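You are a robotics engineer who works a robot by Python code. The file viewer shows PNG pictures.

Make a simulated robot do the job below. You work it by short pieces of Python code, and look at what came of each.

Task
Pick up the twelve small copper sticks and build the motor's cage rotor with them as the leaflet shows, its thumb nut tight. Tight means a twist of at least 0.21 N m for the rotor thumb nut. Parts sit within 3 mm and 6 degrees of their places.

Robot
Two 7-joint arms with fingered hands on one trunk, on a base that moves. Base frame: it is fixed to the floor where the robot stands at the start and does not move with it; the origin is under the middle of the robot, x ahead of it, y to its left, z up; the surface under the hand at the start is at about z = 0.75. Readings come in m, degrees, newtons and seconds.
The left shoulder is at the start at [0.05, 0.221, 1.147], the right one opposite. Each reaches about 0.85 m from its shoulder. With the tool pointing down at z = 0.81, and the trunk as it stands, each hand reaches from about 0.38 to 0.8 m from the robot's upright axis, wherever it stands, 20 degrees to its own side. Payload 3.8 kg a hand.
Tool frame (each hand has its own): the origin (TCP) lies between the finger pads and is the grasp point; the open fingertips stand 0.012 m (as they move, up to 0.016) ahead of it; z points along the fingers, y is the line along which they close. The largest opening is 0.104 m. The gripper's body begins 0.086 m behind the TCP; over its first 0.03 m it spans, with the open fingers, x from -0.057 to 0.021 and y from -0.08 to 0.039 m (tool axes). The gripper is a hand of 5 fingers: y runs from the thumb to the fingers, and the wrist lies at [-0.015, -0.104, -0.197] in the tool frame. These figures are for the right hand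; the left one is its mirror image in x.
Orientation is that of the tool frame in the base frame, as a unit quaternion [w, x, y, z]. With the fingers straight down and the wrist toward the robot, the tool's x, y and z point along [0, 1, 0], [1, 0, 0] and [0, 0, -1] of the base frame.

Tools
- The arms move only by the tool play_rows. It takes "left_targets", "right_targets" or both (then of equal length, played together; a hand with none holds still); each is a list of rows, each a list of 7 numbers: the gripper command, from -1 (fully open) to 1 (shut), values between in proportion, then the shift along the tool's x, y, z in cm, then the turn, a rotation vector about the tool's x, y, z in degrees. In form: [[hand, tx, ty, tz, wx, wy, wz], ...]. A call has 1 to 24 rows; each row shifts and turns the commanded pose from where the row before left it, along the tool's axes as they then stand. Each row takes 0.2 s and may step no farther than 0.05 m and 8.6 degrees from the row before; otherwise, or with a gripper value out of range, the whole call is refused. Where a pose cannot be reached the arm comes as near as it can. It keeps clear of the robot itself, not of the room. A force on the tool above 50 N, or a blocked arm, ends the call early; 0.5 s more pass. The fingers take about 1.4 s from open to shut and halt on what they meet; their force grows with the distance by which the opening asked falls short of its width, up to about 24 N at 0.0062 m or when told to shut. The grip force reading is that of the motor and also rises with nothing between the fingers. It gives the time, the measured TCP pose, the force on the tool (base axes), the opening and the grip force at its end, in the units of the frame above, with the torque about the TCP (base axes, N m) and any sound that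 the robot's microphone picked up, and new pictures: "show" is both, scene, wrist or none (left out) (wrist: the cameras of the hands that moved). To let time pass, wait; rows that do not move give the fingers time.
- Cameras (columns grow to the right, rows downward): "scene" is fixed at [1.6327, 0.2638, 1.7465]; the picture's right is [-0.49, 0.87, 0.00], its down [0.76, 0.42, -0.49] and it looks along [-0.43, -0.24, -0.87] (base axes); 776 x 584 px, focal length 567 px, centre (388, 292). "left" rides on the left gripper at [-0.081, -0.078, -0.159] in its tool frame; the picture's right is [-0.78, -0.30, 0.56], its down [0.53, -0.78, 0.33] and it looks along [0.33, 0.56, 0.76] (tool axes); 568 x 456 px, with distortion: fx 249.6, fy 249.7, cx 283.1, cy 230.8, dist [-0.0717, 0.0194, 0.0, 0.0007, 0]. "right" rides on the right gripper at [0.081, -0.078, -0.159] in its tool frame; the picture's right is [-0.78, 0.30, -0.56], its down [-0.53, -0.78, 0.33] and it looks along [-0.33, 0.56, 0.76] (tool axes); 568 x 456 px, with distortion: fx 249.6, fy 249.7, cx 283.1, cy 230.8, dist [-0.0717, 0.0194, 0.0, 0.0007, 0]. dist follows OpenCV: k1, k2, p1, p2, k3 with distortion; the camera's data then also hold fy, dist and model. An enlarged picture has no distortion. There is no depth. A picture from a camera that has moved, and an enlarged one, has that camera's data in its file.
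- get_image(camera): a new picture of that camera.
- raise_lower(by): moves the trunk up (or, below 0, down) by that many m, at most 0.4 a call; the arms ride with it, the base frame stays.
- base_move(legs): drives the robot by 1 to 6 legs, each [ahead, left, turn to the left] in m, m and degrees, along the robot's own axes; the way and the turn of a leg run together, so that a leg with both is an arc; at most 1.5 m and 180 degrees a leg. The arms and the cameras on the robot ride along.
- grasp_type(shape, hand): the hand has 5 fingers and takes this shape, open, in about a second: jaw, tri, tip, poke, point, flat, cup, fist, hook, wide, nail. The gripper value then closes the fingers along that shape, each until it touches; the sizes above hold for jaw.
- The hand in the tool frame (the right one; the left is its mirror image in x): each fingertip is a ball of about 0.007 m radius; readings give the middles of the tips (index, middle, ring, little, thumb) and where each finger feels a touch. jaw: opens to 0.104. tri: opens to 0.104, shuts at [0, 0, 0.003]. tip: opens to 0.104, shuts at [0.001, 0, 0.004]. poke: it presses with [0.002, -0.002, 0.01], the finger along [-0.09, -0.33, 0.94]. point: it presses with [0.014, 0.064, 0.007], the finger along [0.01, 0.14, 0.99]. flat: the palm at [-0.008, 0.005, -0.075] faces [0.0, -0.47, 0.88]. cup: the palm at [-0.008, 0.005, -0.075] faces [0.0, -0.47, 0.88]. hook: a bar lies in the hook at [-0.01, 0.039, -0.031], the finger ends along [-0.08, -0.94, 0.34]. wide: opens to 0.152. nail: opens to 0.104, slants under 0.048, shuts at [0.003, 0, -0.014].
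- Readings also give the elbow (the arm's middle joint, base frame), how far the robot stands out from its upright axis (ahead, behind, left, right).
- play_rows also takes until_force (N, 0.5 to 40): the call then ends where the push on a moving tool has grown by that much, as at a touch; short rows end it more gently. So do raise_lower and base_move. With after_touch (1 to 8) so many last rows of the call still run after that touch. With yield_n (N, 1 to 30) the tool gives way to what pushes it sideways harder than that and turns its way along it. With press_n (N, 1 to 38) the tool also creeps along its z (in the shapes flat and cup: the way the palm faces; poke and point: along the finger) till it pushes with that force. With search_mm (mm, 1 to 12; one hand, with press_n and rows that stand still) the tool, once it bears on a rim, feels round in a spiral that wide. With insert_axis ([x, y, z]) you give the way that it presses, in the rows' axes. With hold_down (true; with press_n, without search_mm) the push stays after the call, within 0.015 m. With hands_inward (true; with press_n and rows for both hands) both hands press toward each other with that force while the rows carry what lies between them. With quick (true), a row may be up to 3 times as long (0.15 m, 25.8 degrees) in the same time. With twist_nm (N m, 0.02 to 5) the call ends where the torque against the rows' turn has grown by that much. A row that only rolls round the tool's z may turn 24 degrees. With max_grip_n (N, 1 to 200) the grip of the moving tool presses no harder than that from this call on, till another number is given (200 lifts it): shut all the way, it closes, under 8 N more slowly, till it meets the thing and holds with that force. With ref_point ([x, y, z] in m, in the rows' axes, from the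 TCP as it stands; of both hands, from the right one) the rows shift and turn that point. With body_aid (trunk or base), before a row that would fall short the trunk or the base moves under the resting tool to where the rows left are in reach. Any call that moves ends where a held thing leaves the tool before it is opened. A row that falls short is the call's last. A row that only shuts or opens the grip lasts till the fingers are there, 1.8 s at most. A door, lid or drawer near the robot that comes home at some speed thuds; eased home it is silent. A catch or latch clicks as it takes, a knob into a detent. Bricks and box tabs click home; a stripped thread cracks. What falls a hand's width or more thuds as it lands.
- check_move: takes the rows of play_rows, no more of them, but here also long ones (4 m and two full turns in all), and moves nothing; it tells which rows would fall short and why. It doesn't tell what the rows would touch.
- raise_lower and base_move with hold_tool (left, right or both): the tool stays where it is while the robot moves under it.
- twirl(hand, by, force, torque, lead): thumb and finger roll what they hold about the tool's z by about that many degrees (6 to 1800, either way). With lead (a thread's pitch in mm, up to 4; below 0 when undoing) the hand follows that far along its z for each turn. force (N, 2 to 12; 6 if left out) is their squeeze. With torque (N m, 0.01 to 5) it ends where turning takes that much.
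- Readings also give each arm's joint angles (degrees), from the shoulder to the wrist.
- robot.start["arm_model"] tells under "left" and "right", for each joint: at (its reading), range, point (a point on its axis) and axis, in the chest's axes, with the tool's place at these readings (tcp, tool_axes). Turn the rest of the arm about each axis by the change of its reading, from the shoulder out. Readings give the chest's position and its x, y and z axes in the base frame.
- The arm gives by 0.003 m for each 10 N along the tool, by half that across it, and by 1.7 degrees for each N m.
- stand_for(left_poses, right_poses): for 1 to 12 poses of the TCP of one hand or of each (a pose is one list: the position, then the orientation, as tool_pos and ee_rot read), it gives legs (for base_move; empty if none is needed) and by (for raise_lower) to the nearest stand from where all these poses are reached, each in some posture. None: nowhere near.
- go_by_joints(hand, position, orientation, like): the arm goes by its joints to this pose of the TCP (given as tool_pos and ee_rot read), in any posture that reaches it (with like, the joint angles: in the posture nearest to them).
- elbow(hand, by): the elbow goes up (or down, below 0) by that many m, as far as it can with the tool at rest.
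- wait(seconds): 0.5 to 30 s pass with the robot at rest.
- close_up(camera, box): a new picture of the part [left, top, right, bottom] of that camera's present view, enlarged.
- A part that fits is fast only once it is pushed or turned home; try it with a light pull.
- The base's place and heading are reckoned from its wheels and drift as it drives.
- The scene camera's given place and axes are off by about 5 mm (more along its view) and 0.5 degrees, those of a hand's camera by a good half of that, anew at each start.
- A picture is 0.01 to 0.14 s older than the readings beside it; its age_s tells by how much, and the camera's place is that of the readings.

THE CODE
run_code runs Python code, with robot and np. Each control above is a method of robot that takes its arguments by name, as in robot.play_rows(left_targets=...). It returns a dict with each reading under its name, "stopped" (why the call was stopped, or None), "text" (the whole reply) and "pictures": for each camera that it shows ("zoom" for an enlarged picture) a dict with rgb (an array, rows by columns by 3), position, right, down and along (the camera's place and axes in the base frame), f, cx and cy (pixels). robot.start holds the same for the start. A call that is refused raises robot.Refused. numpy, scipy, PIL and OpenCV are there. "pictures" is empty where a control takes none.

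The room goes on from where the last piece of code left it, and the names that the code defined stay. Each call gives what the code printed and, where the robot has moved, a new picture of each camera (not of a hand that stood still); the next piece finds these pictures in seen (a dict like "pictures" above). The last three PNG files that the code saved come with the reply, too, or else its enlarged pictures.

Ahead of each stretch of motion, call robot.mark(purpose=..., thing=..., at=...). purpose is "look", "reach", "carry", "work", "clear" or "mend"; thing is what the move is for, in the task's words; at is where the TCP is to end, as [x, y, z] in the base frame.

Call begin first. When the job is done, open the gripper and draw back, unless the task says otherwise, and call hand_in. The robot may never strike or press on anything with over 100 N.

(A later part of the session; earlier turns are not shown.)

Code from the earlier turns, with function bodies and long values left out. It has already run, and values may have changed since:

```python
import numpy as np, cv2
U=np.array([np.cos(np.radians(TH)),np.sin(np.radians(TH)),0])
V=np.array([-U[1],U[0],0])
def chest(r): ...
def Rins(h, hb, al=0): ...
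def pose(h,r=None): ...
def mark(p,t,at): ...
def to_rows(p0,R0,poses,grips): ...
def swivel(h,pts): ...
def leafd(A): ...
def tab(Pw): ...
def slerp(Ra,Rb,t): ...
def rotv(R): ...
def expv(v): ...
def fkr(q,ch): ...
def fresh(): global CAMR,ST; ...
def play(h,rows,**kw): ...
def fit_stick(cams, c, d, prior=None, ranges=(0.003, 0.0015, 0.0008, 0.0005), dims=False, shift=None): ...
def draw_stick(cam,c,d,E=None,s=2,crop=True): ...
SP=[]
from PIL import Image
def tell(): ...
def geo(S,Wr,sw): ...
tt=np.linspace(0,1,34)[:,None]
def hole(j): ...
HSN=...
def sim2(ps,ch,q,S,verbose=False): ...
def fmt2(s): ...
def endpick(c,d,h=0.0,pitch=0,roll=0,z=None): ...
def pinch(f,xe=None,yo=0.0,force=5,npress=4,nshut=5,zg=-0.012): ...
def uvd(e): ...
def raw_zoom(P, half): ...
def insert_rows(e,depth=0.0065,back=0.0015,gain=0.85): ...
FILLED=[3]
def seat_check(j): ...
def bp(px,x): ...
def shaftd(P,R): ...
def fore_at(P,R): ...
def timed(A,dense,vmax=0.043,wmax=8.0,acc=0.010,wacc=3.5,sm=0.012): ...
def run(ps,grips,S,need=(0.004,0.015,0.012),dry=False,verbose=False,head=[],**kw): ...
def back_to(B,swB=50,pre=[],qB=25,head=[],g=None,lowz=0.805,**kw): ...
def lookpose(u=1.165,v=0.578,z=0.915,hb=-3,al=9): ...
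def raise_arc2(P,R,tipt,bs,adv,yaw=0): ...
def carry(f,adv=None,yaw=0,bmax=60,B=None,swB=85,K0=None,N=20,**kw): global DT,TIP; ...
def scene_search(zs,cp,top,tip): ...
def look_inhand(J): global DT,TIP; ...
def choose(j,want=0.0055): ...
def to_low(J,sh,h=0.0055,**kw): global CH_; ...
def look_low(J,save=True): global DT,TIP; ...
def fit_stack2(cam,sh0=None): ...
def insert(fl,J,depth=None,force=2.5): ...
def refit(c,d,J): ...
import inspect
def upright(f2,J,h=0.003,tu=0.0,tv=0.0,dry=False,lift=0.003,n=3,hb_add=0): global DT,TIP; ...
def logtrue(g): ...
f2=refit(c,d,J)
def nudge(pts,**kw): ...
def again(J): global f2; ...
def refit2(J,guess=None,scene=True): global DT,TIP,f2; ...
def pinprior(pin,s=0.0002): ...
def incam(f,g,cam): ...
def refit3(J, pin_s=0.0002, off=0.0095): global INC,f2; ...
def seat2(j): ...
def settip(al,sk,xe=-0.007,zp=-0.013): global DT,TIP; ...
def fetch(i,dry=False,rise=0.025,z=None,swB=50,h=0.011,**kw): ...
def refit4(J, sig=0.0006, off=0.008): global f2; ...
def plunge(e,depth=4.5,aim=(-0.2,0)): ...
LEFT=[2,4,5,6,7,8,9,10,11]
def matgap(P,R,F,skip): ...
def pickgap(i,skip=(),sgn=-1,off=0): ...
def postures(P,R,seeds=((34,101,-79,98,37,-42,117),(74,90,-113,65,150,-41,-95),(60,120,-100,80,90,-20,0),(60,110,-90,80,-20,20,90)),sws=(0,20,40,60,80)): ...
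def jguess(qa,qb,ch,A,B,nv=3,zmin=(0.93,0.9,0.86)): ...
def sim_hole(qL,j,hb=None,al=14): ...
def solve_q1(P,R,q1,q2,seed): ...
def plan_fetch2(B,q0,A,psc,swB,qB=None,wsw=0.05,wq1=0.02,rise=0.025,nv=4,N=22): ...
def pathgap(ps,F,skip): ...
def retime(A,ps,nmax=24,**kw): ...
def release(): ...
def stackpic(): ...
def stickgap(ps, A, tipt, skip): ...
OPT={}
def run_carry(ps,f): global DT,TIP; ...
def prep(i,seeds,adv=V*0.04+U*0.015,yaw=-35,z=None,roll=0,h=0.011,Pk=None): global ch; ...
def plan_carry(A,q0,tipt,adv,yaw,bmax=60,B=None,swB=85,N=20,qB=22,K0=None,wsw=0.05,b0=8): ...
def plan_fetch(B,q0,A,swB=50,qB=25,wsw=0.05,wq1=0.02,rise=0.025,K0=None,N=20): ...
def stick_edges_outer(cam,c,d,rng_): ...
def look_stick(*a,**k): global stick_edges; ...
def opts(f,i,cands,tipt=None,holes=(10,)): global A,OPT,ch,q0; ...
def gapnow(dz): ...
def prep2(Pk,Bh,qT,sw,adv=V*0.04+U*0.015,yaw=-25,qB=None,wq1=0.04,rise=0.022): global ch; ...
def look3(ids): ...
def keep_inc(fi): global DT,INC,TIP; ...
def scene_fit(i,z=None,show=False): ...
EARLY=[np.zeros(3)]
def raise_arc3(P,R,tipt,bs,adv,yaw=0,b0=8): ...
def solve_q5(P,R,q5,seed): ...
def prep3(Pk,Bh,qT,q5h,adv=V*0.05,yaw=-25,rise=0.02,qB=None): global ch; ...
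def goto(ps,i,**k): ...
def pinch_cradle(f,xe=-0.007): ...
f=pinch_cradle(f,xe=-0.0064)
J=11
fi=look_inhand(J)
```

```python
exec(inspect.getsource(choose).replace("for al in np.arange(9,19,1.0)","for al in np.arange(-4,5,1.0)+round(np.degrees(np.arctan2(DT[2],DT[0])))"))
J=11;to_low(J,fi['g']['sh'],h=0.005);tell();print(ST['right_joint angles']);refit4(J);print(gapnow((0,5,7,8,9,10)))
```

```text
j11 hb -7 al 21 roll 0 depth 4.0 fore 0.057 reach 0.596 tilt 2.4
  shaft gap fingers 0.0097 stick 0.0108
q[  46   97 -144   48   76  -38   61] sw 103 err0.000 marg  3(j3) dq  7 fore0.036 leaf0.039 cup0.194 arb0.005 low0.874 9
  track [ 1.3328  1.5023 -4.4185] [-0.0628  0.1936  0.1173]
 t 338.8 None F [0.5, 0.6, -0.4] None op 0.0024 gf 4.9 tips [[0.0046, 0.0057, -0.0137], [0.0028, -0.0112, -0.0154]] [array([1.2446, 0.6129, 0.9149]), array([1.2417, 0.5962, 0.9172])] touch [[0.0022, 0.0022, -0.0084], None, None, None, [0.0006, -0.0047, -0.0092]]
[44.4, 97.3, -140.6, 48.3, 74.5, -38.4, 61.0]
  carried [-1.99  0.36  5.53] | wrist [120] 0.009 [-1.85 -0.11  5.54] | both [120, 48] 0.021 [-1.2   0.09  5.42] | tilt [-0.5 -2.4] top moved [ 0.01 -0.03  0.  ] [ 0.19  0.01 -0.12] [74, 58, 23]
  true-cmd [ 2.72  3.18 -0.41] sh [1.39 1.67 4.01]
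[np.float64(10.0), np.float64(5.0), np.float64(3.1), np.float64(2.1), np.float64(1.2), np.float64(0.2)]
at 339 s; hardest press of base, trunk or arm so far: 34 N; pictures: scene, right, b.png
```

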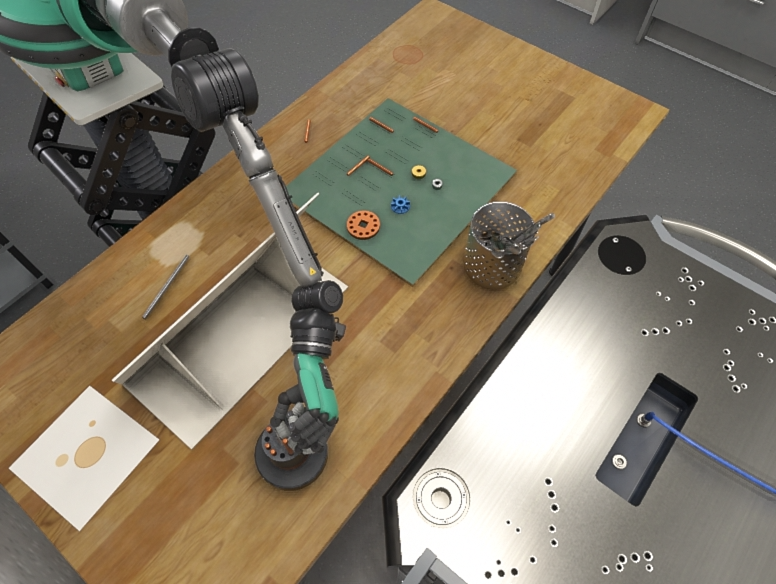

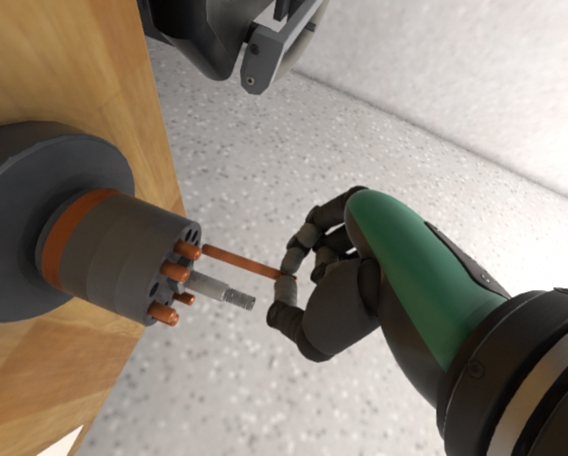

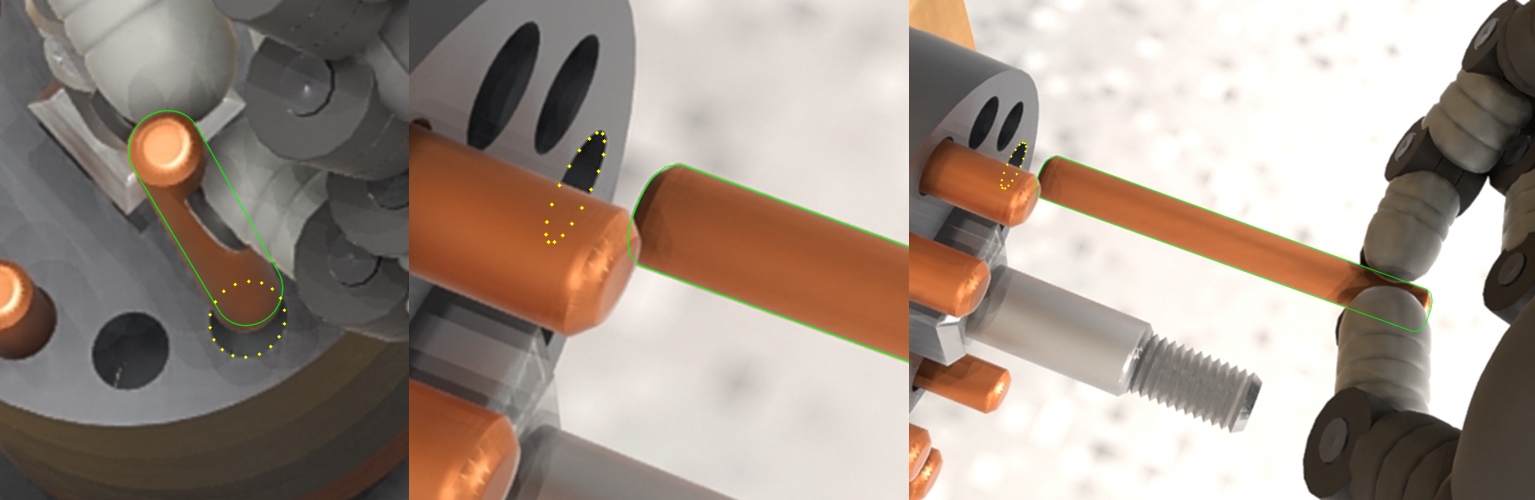

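```python
plunge((-1.2,0.1,5.4),depth=3.4,aim=(-0.1,0));refit4(J);
```

```text
track [ 1.332   1.8351 -3.2316] [-0.1456  0.0085  0.0949]
 t 339.9 None F [0.1, -0.4, 2.1] None op 0.0014 gf 5.2 tips [[0.0042, 0.0057, -0.0147], [0.0015, -0.0104, -0.015]] [array([1.245 , 0.6132, 0.908 ]), array([1.2437, 0.5972, 0.9106])] touch None
  carried [-0.36 -0.18 -3.13] | wrist [111] 0.010 [ 0.65 -1.02  0.06] | both [112, 50] 0.029 [ 2.19 -0.55  0.05] | tilt [ 0.4 -1.9] top moved [-0.26 -0.97  3.19] [-0.45 -1.07  3.17] [70, 56, 23]
  true-cmd [3.16 2.58 0.1 ] sh [1.83 0.74 3.34]
at 340 s; hardest press of base, trunk or arm so far: 34 N; pictures: scene, right, b.png
```

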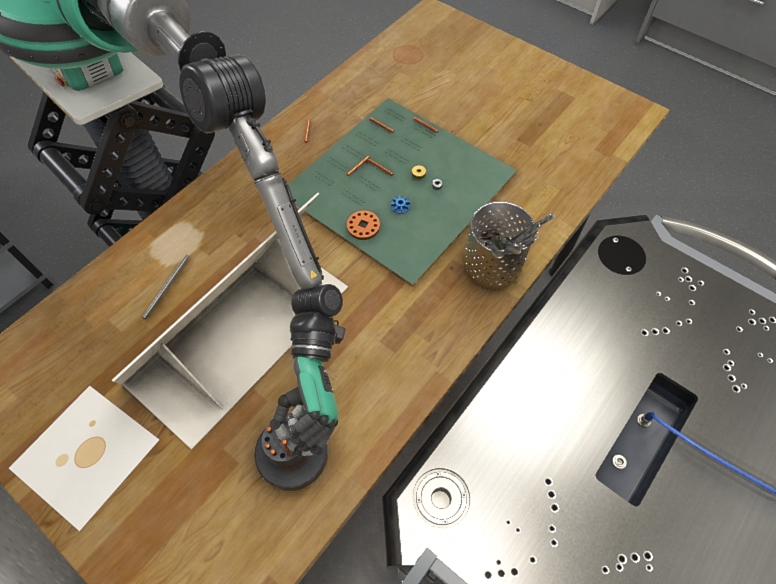

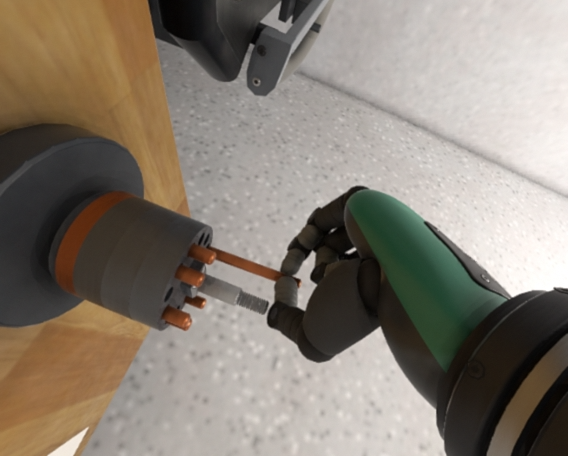

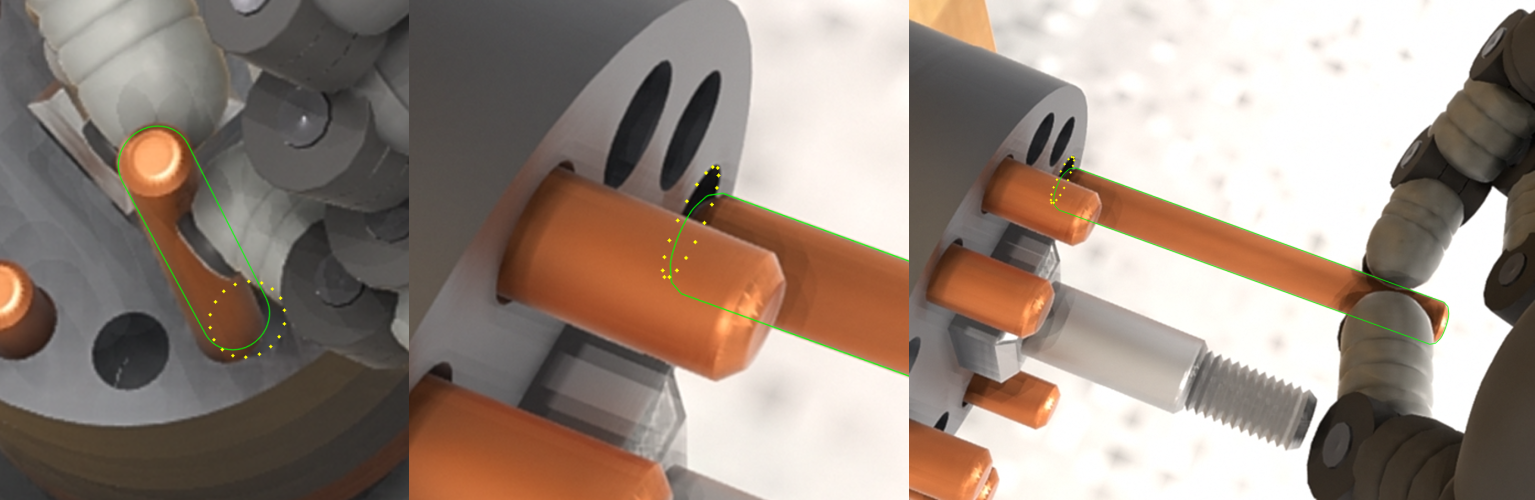

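```python
zw,zs,zt=f2['cams'];fb=fit_stick([zw,zs],f2['c'],f2['d'],ranges=(0.002,0.001,0.0006,0.0004));g=f2['g'];p,R=pose('right')
INC=incam(fb,g,zw);TIP=R.T@(fb['c']+fb['d']*0.036-p-g['sh']);DT=R.T@fb['d']
print(uvd(fb['c']+fb['d']*0.036-hole(11)),'top',((TIP-DT*0.072)*1000).round(1),'a %.1f sk %.1f'%(np.degrees(np.arctan2(DT[2],DT[0])),np.degrees(np.arcsin(DT[1]))))
def leanpose(j,hb,tu,tv,depth=0):
    R0=Rins('right',hb,20);d=R0@DT;dn=-np.array([0,0,1.])+U*np.tan(np.radians(tu))+V*np.tan(np.radians(tv));dn/=np.linalg.norm(dn)
    ax=np.cross(d,dn);Rn=expv(ax/np.linalg.norm(ax)*np.arcsin(np.linalg.norm(ax)))@R0;return hole(j)-[0,0,depth]-Rn@TIP,Rn
def room(j,hb,tu,tv):
    P,R=leanpose(j,hb,tu,tv);dp=0.008
    while dp>-0.004 and shaftd(P-[0,0,dp],R)<0.0006: dp-=0.0005
    Wr=P-[0,0,0.006]+R@np.array([-0.015,-0.104,-0.197]);S=fkr(np.array(ST['right_joint angles']),chest(ST))[2][1];E=geo(S,Wr,95)
    return round(dp*1000,1),round(float(np.linalg.norm(Wr-S)),3),None if E is None else round(float(leafd(tab(E+tt*(Wr-E))).min()),3)
for j in (11,0,10):
    for tu,tv in ((-6,-2),(-6,-5),(-6,1)):
        print(j,tu,tv,[(hb,room(j,hb,tu,tv)) for hb in (-14,-7,0,6)])
```

```text
[ 2.1913 -0.547   0.0482] top [ -8.4  -3.6 -14.6] a 22.9 sk -1.5
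11 -6 -2 [(-14, (3.0, 0.614, 0.066)), (-7, (2.5, 0.597, 0.071)), (0, (2.5, 0.582, 0.067)), (6, (3.5, 0.572, 0.06))]
11 -6 -5 [(-14, (4.0, 0.621, None)), (-7, (4.0, 0.603, 0.073)), (0, (4.0, 0.588, 0.072)), (6, (4.5, 0.578, 0.067))]
11 -6 1 [(-14, (1.5, 0.607, 0.068)), (-7, (1.0, 0.591, 0.068)), (0, (1.5, 0.577, 0.06)), (6, (2.5, 0.567, 0.052))]
0 -6 -2 [(-14, (8.0, 0.612, 0.07)), (-7, (5.5, 0.594, 0.073)), (0, (3.0, 0.579, 0.068)), (6, (2.0, 0.569, 0.061))]
0 -6 -5 [(-14, (8.0, 0.619, None)), (-7, (7.5, 0.601, 0.076)), (0, (4.5, 0.585, 0.074)), (6, (3.5, 0.574, 0.068))]
0 -6 1 [(-14, (6.5, 0.605, 0.07)), (-7, (2.5, 0.588, 0.069)), (0, (1.0, 0.573, 0.062)), (6, (0.5, 0.563, 0.053))]
10 -6 -2 [(-14, (6.5, 0.61, 0.068)), (-7, (8.0, 0.593, 0.069)), (0, (8.0, 0.579, 0.063)), (6, (8.0, 0.569, 0.055))]
10 -6 -5 [(-14, (6.5, 0.617, 0.065)), (-7, (8.0, 0.6, 0.072)), (0, (8.0, 0.585, 0.069)), (6, (8.0, 0.575, 0.063))]
10 -6 1 [(-14, (8.0, 0.603, 0.068)), (-7, (8.0, 0.587, 0.065)), (0, (8.0, 0.573, 0.056)), (6, (8.0, 0.564, 0.047))]
at 340 s; hardest press of base, trunk or arm so far: 34 N; pictures: none, as the robot has not moved
```

```python
def lean_to(j,hb,tu,tv,h,sh,lift=0.004,aim=(-0.5,0),n=2):
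    p,R=pose('right');Pn,Rn=leanpose(j,hb,tu,tv,-h);Pn=Pn-sh+(U*aim[0]+V*aim[1])/1000;p1=p+[0,0,lift]
    ps=([(p1,R)] if lift else [])+[((1-t)*p1+t*Pn+[0,0,0.001*(t<1)],slerp(R,Rn,t)) for t in {2:(0.6,1),3:(0.35,0.75,1)}[n]]
    print(fmt2(sim2(ps,chest(ST),np.array(ST['right_joint angles']),HSN)),[round(shaftd(P_+sh,R_)*1000,1) for P_,R_ in ps],[uvd(P_+sh+R_@TIP-hole(j)).round(1).tolist() for P_,R_ in ps])
    mark('mend','copper stick back over its hole',Pn);play('right',to_rows(p,R,ps,[1]*len(ps)));tell()
lean_to(11,-6,-6,-3,0.004,g['sh'],n=3);refit3(11,off=0.012);INC=f2['inc'];f3=f2;refit4(11);print(gapnow((0,5,6,7,8)),ST['right_joint angles'])
```

```text
q[  45   99 -144   47   86  -29   54] sw 105 err0.000 marg  3(j3) dq  3 fore0.032 leaf0.076 cup0.249 arb0.001 low0.870 [np.float64(5.5), np.float64(7.2), np.float64(8.1), np.float64(7.8)] [[2.2, -0.5, 4.0], [1.2, -0.4, 4.9], [0.1, -0.1, 4.9], [-0.5, 0.0, 4.0]]
  track [ 0.8788  0.8054 -3.1962] [-0.2505 -0.1944 -0.0765]
 t 341.2 None F [0.7, 0.4, 0.4] None op 0.0002 gf 4.6 tips [[0.0039, 0.0051, -0.0132], [0.0029, -0.0111, -0.0156]] [array([1.2513, 0.6135, 0.9114]), array([1.2479, 0.5977, 0.9141])] touch [[0.0019, 0.0017, -0.0082], None, None, None, [0.0016, -0.0063, -0.0076]]
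  carried over [0.19 0.21 3.4 ]
  refit3 [116, 80] 0.021 tip-hole [-0.21  0.74  0.41] tilt [-5.8 -2.8] top moved [-0.43  0.21 -2.97] [78, 40, 22]
  true-cmd [ 3.71  2.91 -0.19] sh [2.83 2.1  3.01]
  carried [-0.22  0.74  0.41] | wrist [117] 0.010 [-0.47  0.67 -0.3 ] | both [118, 26] 0.019 [ 0.15  0.87 -0.45] | tilt [-6.1 -2.9] top moved [ 0.02  0.02 -0.75] [-0.39 -0.12 -0.77] [77, 39, 22]
  true-cmd [ 3.71  2.9  -0.18] sh [2.83 2.09 3.02]
[np.float64(7.6), np.float64(2.7), np.float64(1.7), np.float64(0.7), np.float64(-0.3)] [39.1, 97.0, -142.0, 46.3, 90.1, -27.7, 53.5]
at 341 s; hardest press of base, trunk or arm so far: 34 N; pictures: scene, right, b.png
```

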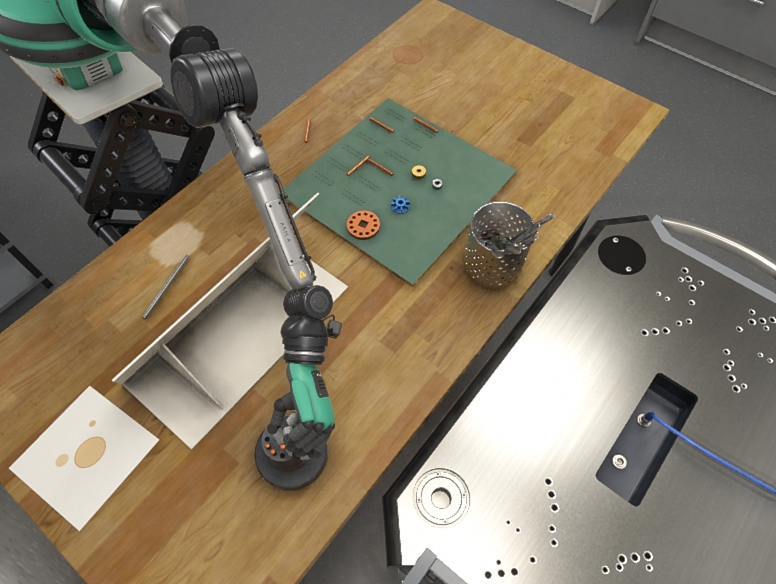

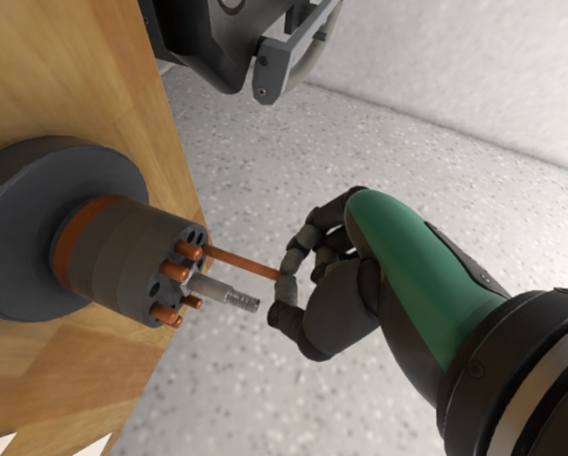

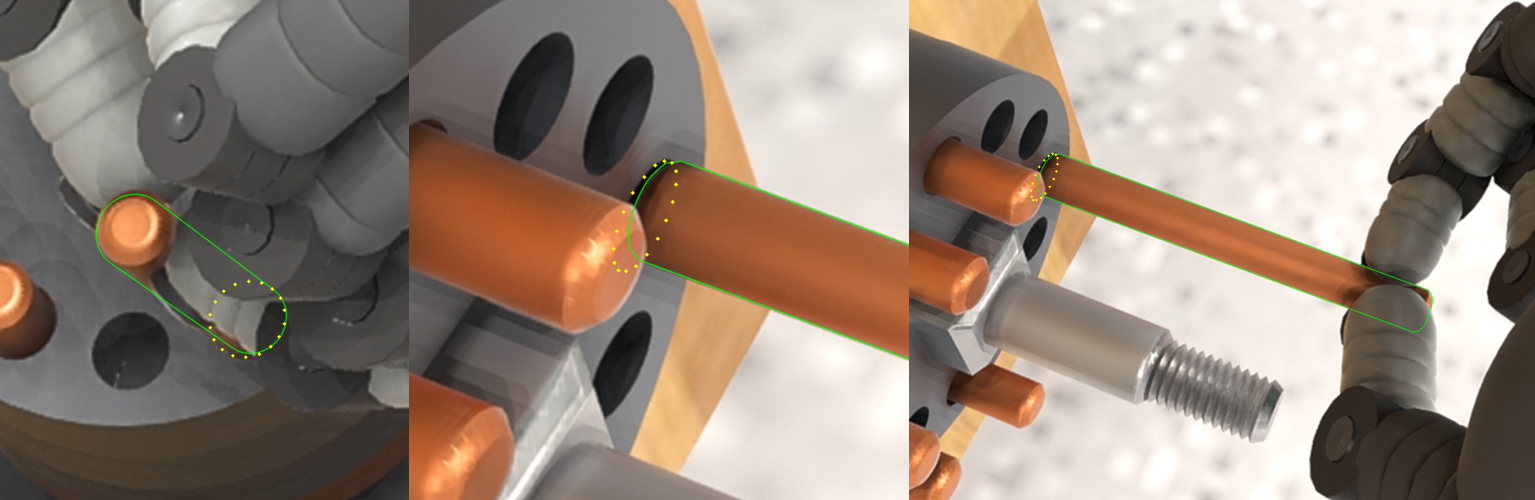

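```python
INC=f2['inc'];mark('work','copper stick into its hole',pose('right')[0]-[0,0,0.004])
nudge([(-0.1,-0.8,-0.3),(-0.2,-0.9,-2.0),(-0.6,-1.0,-4.0)]);refit4(11);
```

```text
track [ 1.0532  1.5856 -4.7335] [-0.1974  0.0308  0.0019]
 t 342.0 None F [-0.4, 0.1, 0.2] None op 0.0002 gf 4.7 tips [[0.0039, 0.0051, -0.0132], [0.0029, -0.0111, -0.0156]] [array([1.2509, 0.6133, 0.9059]), array([1.2475, 0.5975, 0.9086])] touch [[0.0018, 0.0013, -0.008], None, None, None, [0.0018, -0.0061, -0.0086]]
  carried [-1.32 -0.13 -4.39] | wrist [107] 0.013 [-0.85  0.15 -2.99] | both [112, 26] 0.022 [-0.29  0.31 -3.94] | tilt [-5.7 -2.6] top moved [-0.03 -0.04  1.46] [-0.26 -0.1   0.6 ] [72, 52, 22]
  true-cmd [ 3.5   3.17 -0.81] sh [2.45 1.58 3.93]
at 342 s; hardest press of base, trunk or arm so far: 34 N; pictures: scene, right, b.png
```

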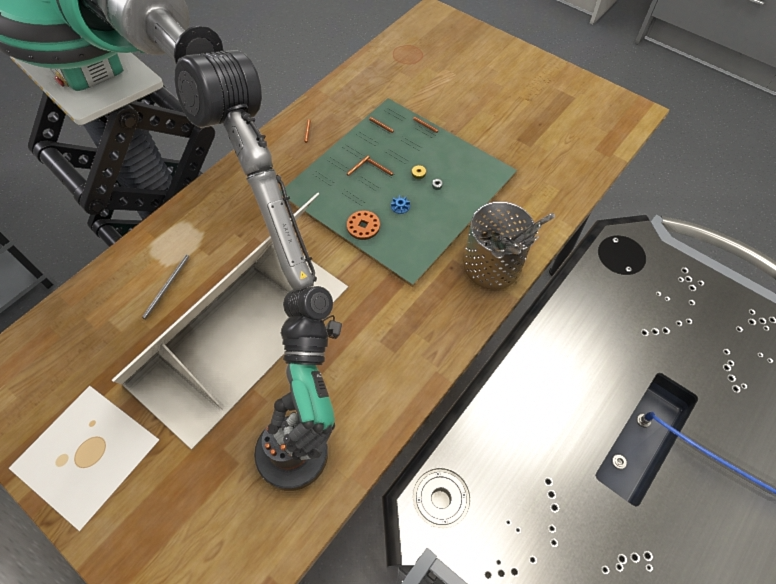

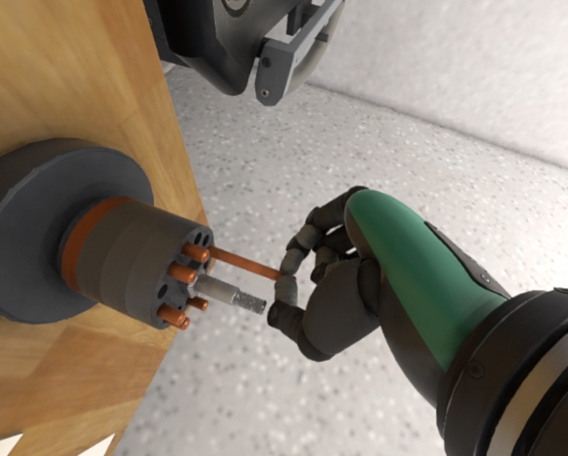

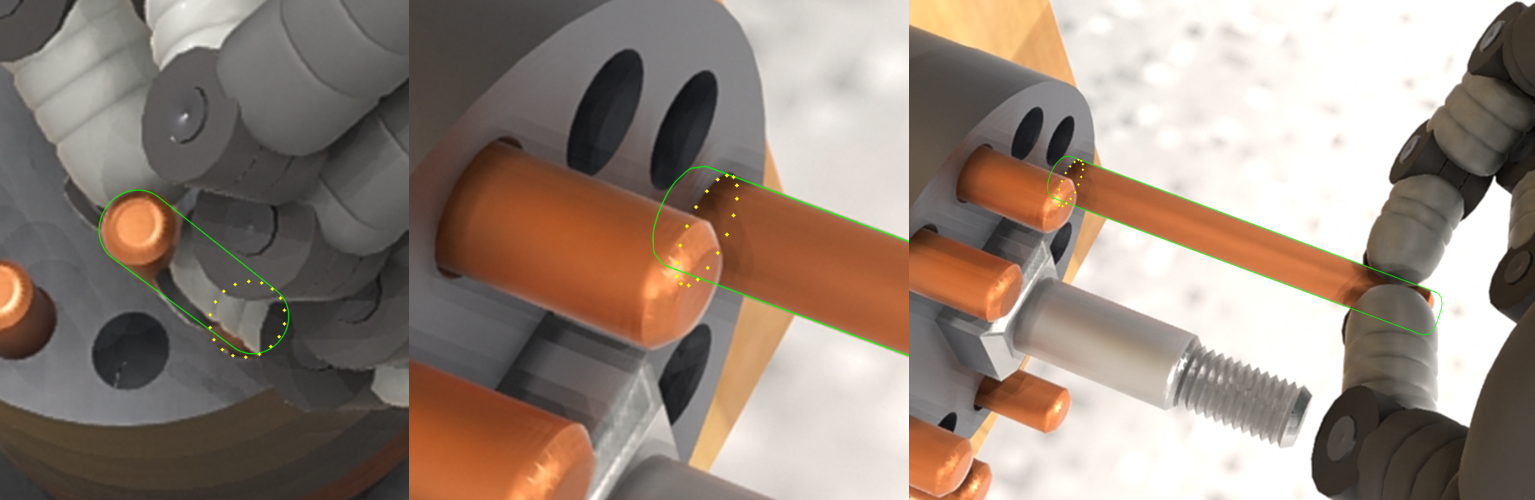

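```python
FILLED.append(11);g=release();tell()
scene_fit(7);scene_fit(10);EARLY[0]=V*0.004;ch=chest(ST)
Pk=endpick(SP[7][0],-SP[7][1],h=0);Bh=(Pk[0]+[0,0,0.009],Pk[1])
qT=solve_q5(*Pk,-24,(35,99,-80,98,-24,5,110));print(qT.round(),'sw %.1f'%swivel('right',fkr(qT,ch)[2]))
ps=prep3(Pk,Bh,qT,-24,adv=V*0.06+U*0.015,rise=0.022);s=sim2(ps,ch,np.array(ST['right_joint angles']),HSN);print(np.round(s['Q'][::3]).astype(int));g=seat2(None)
```

```text
track [ 1.0832  1.5137 -4.1759] [-0.1929 -0.0151 -0.0209]
 t 343.5 None F [0.0, -0.1, -0.3] [-0.01, -0.08, -0.07] op 0.0152 gf 0.0 tips [[0.0029, 0.0151, -0.0129], [0.0022, -0.0157, -0.0147]] [array([1.2528, 0.6231, 0.9068]), array([1.2482, 0.5927, 0.9095])] touch None
7 [95] 0.133 [0.6333 0.3035] 87.7 moved [0. 0. 0.]
10 [96] 0.084 [0.66   0.2637] -4.3 moved [-0. -0. -0.]
[ 33.  98. -79.  98. -24.   4. 111.] sw 42.4
  carry q[-17 112 -80  76  65 -53  71] sw 104 err0.000 marg 17(j6) dq 20 fore0.039 leaf0.030 cup0.099 arb0.069 low0.763 24 cost 9.7 qA [ -9  85 -31 118  -1 -89  58]
  fetch q[ 28 100 -74  99 -22   4 110] sw  43 err0.000 marg 13(j3) dq 12 fore0.036 leaf0.031 cup0.096 arb0.009 low0.771 25 cost 16.2
  gaps {7: 7.6} at mat [ 31.  98. -78.  98. -21.   4. 108.]
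  carry q[-15 112 -81  76  64 -54  71] sw 102 err0.000 marg 16(j6) dq 17 fore0.038 leaf0.029 cup0.099 arb0.069 low0.763 24 cost 9.6 qA [ -5  86 -35 118  -1 -89  58]
    j10 q[-14  88 -91  41  84 -43  58] sw 112 err0.000 marg 37(j2) dq  7 fore0.010 leaf0.039 cup0.201 arb-0.003 low0.843
[[  33  100 -134   49   86  -29   55]
 [  29  109 -105   68   61  -50   59]
 [  27  110  -85   85   45  -72   60]
 [  26  108  -77  106   26  -86   65]
 [  24  104  -75  120    7  -87   69]
 [  23  106  -77  125   -8  -71   80]
 [  24  109  -79  123  -23  -45   99]
 [  28  107  -76  110  -26  -11  111]
 [  28  100  -74   99  -22    4  110]]
at 344 s; hardest press of base, trunk or arm so far: 34 N; pictures: scene, right, b.png
```

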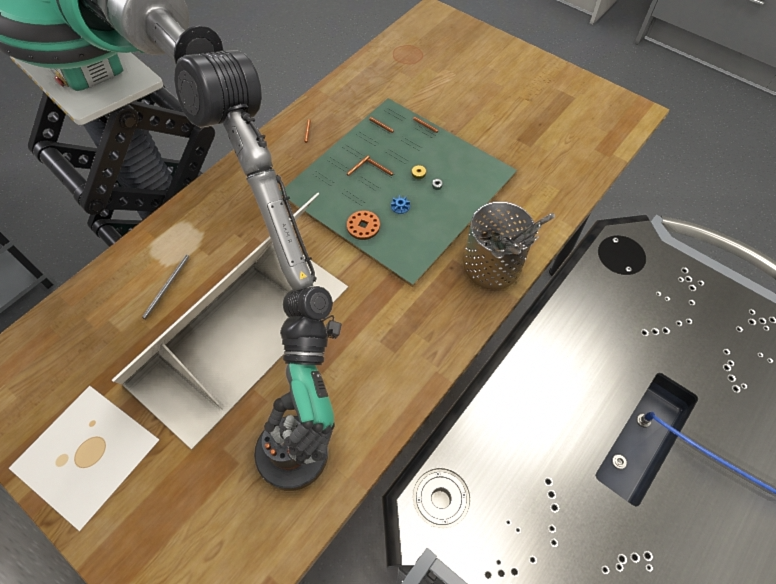

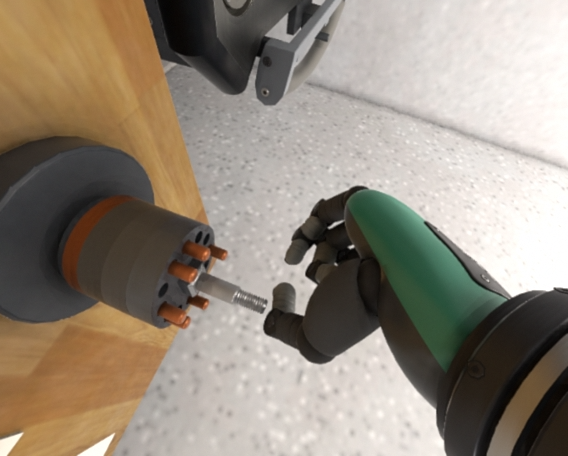

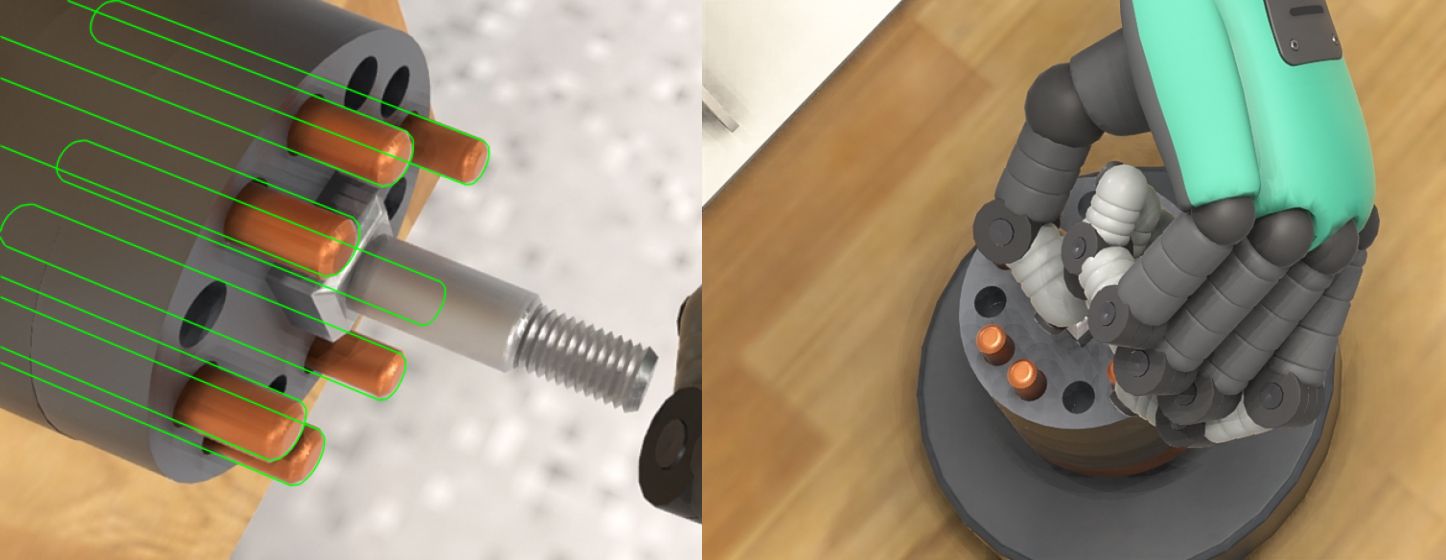

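```python
qT=solve_q5(*Pk,-8,(25,99,-72,98,-8,5,95))
ps=prep3(Pk,Bh,qT,-8,adv=V*0.06+U*0.015,rise=0.02)
if len(ps)>24: ps=retime(pose('right'),ps);print(len(ps))
if len(ps)<=24: f=goto(ps,7)
```

```text
carry q[  0 111 -88  76  59 -58  68] sw  94 err0.000 marg 14(j6) dq 14 fore0.025 leaf0.030 cup0.097 arb0.069 low0.763 24 cost 9.2 qA [ 13  87 -53 118   0 -89  60]
  fetch q[ 22 100 -69  99  -7   4  96] sw  44 err0.000 marg 13(j3) dq 12 fore0.025 leaf0.029 cup0.097 arb0.009 low0.771 25 cost 16.6
  gaps {7: 7.6} at mat [ 25.  98. -72.  98.  -7.   4.  95.]
  carry q[  1 111 -89  76  58 -59  68] sw  93 err0.000 marg 14(j6) dq 14 fore0.025 leaf0.030 cup0.097 arb0.069 low0.763 24 cost 9.1 qA [ 14  87 -54 118   1 -89  60]
    j10 q[   0   87 -106   41   86  -42   58] sw 114 err0.000 marg 37(j2) dq  7 fore0.009 leaf0.039 cup0.201 arb-0.003 low0.843
25
at 344 s; hardest press of base, trunk or arm so far: 34 N; pictures: none, as the robot has not moved
```

```python
print([round(np.linalg.norm(a[0]-b[0])*1000) for a,b in zip(ps[:-1],ps[1:])],uvd(ps[23][0]-ps[24][0]),np.degrees(np.linalg.norm(rotv(ps[23][1]@ps[24][1].T))))
last=(ps[24][0]+[0,0,0.006],ps[24][1]);ps24=ps[:23]+[last];print(np.linalg.norm(ps[22][0]-last[0]),np.degrees(np.linalg.norm(rotv(ps[22][1]@last[1].T))))
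f=goto(ps24,7)
```

```text
[25, 39, 46, 46, 46, 46, 46, 46, 46, 46, 45, 41, 36, 31, 26, 23, 20, 17, 15, 13, 12, 10, 13, 11] [ 0.2474  0.1578 10.9309] 0.31651753907108265
0.018169934270950122 4.007401165494088
q[ 21 101 -68 100  -8   4  97] sw  45 err0.000 marg 14(j3) dq 12 fore0.024 leaf0.028 cup0.097 arb0.009 low0.777 24
  track [ 0.7289  1.0536 -2.9191] [-0.2637  0.1761 -0.102 ]
 t 348.9 None F [-0.5, 0.6, 0.3] None op 0.0152 gf 0.1 tips [[0.0029, 0.0151, -0.0129], [0.0022, -0.0157, -0.0147]] [array([0.6185, 0.3303, 0.785 ]), array([0.6493, 0.3298, 0.7867])] touch None
[22.2, 100.6, -68.9, 99.4, -9.7, 4.1, 99.0] [1.0713, -0.7727, 1.2014]
  stick n [107] med 0.069 dz 0.4 moved [ 1.  -5.6  0.4] end in tool [-1.4 -1.8  5.3] alpha 0.1 skew -0.5
at 349 s; hardest press of base, trunk or arm so far: 34 N; pictures: scene, right, b.png
```

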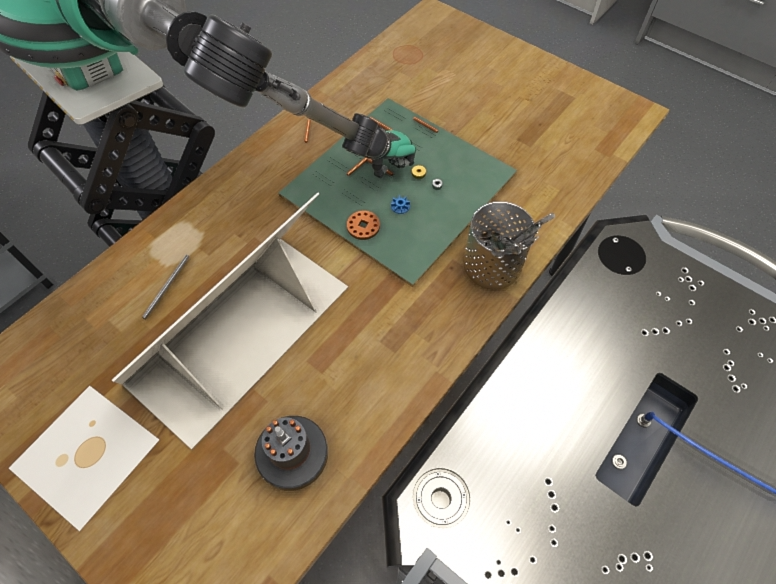

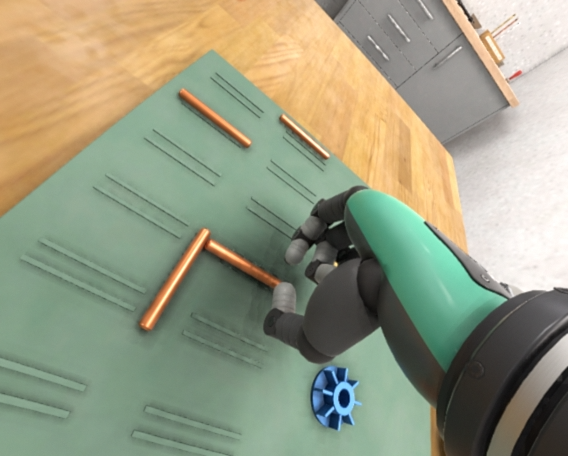

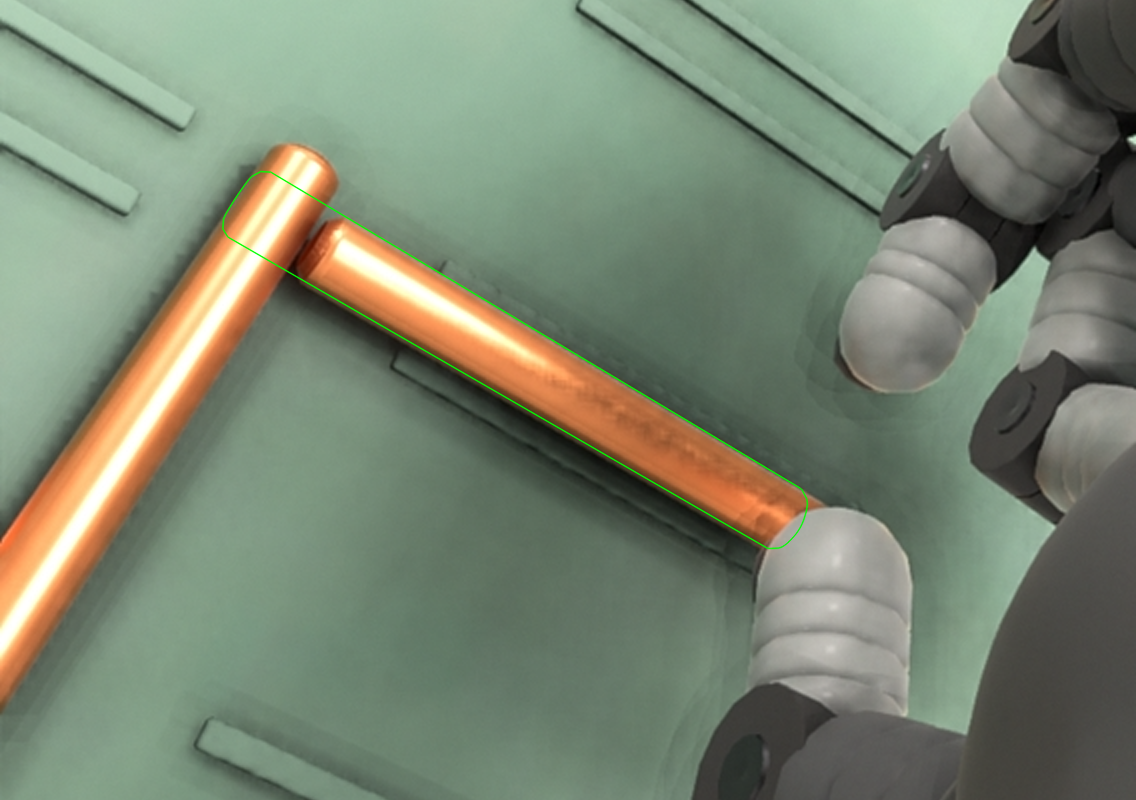

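```python
zw=f['cams'][1];p,R=pose('right');dv=f['d']*np.sign(f['d']@V);best=None
for s_ in (0.008,0.009,0.010):
    c0=f['c']+dv*s_;lat=np.array([-dv[1],dv[0],0])
    ff=fit_stick([zw],c0,f['d'],prior=lambda cc,dd:[(cc[2]-c0[2])/0.00002,dd[2]/0.0002,(cc-c0)@lat/0.00002,dd@lat/0.0003],ranges=(0.0012,0.0008,0.0005))
    print(s_,ff['n'],ff['med'],((ff['c']-f['c'])@dv*1000).round(2))
f7=dict(f,c=ff['c']);f7['top']=f['top']+R.T@(ff['c']-f['c']);print(f7['top'])
Image.fromarray(draw_stick(zw,f7['c'],f['d'],None,s=2)[60:860]).save('b.png')
```

```text
0.008 [108] 0.15733071085914935 8.86
0.009 [108] 0.16132829312285774 8.85
0.01 [108] 0.16132094110559653 8.85
[-0.0103 -0.0017  0.0053]
at 349 s; hardest press of base, trunk or arm so far: 34 N; pictures: b.png
```

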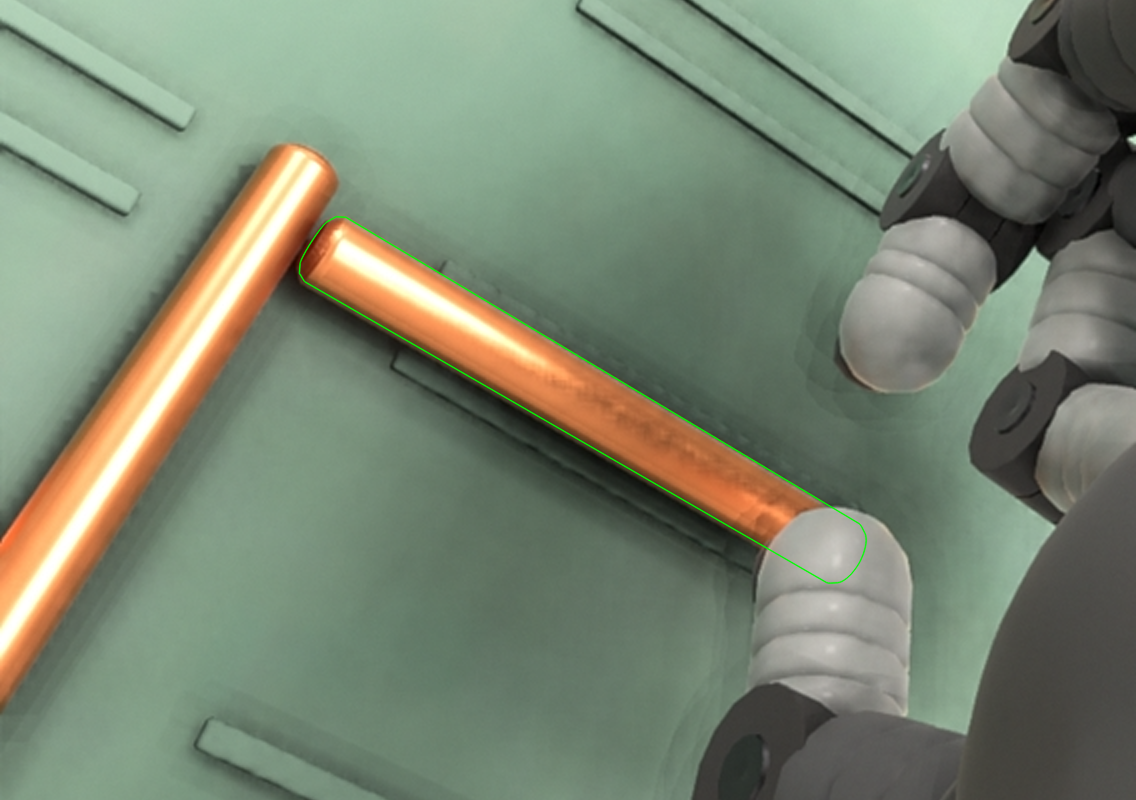

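```python
f=pinch_cradle(f7,xe=-0.007)
```

```text
track [0. 0. 0.] [0. 0. 0.]
 t 352.7 None F [-0.1, -0.3, 3.0] [-0.54, 0.18, 1.33] op 0.0041 gf 5.0 tips [[0.0038, 0.0076, -0.0142], [0.0028, -0.012, -0.0163]] [array([0.6258, 0.332 , 0.7698]), array([0.6454, 0.3322, 0.7718])] touch [[0.0019, 0.0018, -0.0093], None, None, None, [-0.0005, -0.0057, -0.0097]]
[26.7, 97.6, -73.6, 96.6, -8.2, 4.3, 95.7]
  stick n [95] med 0.075 dz 0.7 moved [0.  0.4 0.7] end in tool [ -7.8  -1.9 -11.4] alpha -0.0 skew -0.6
at 353 s; hardest press of base, trunk or arm so far: 34 N; pictures: scene, right, b.png
```

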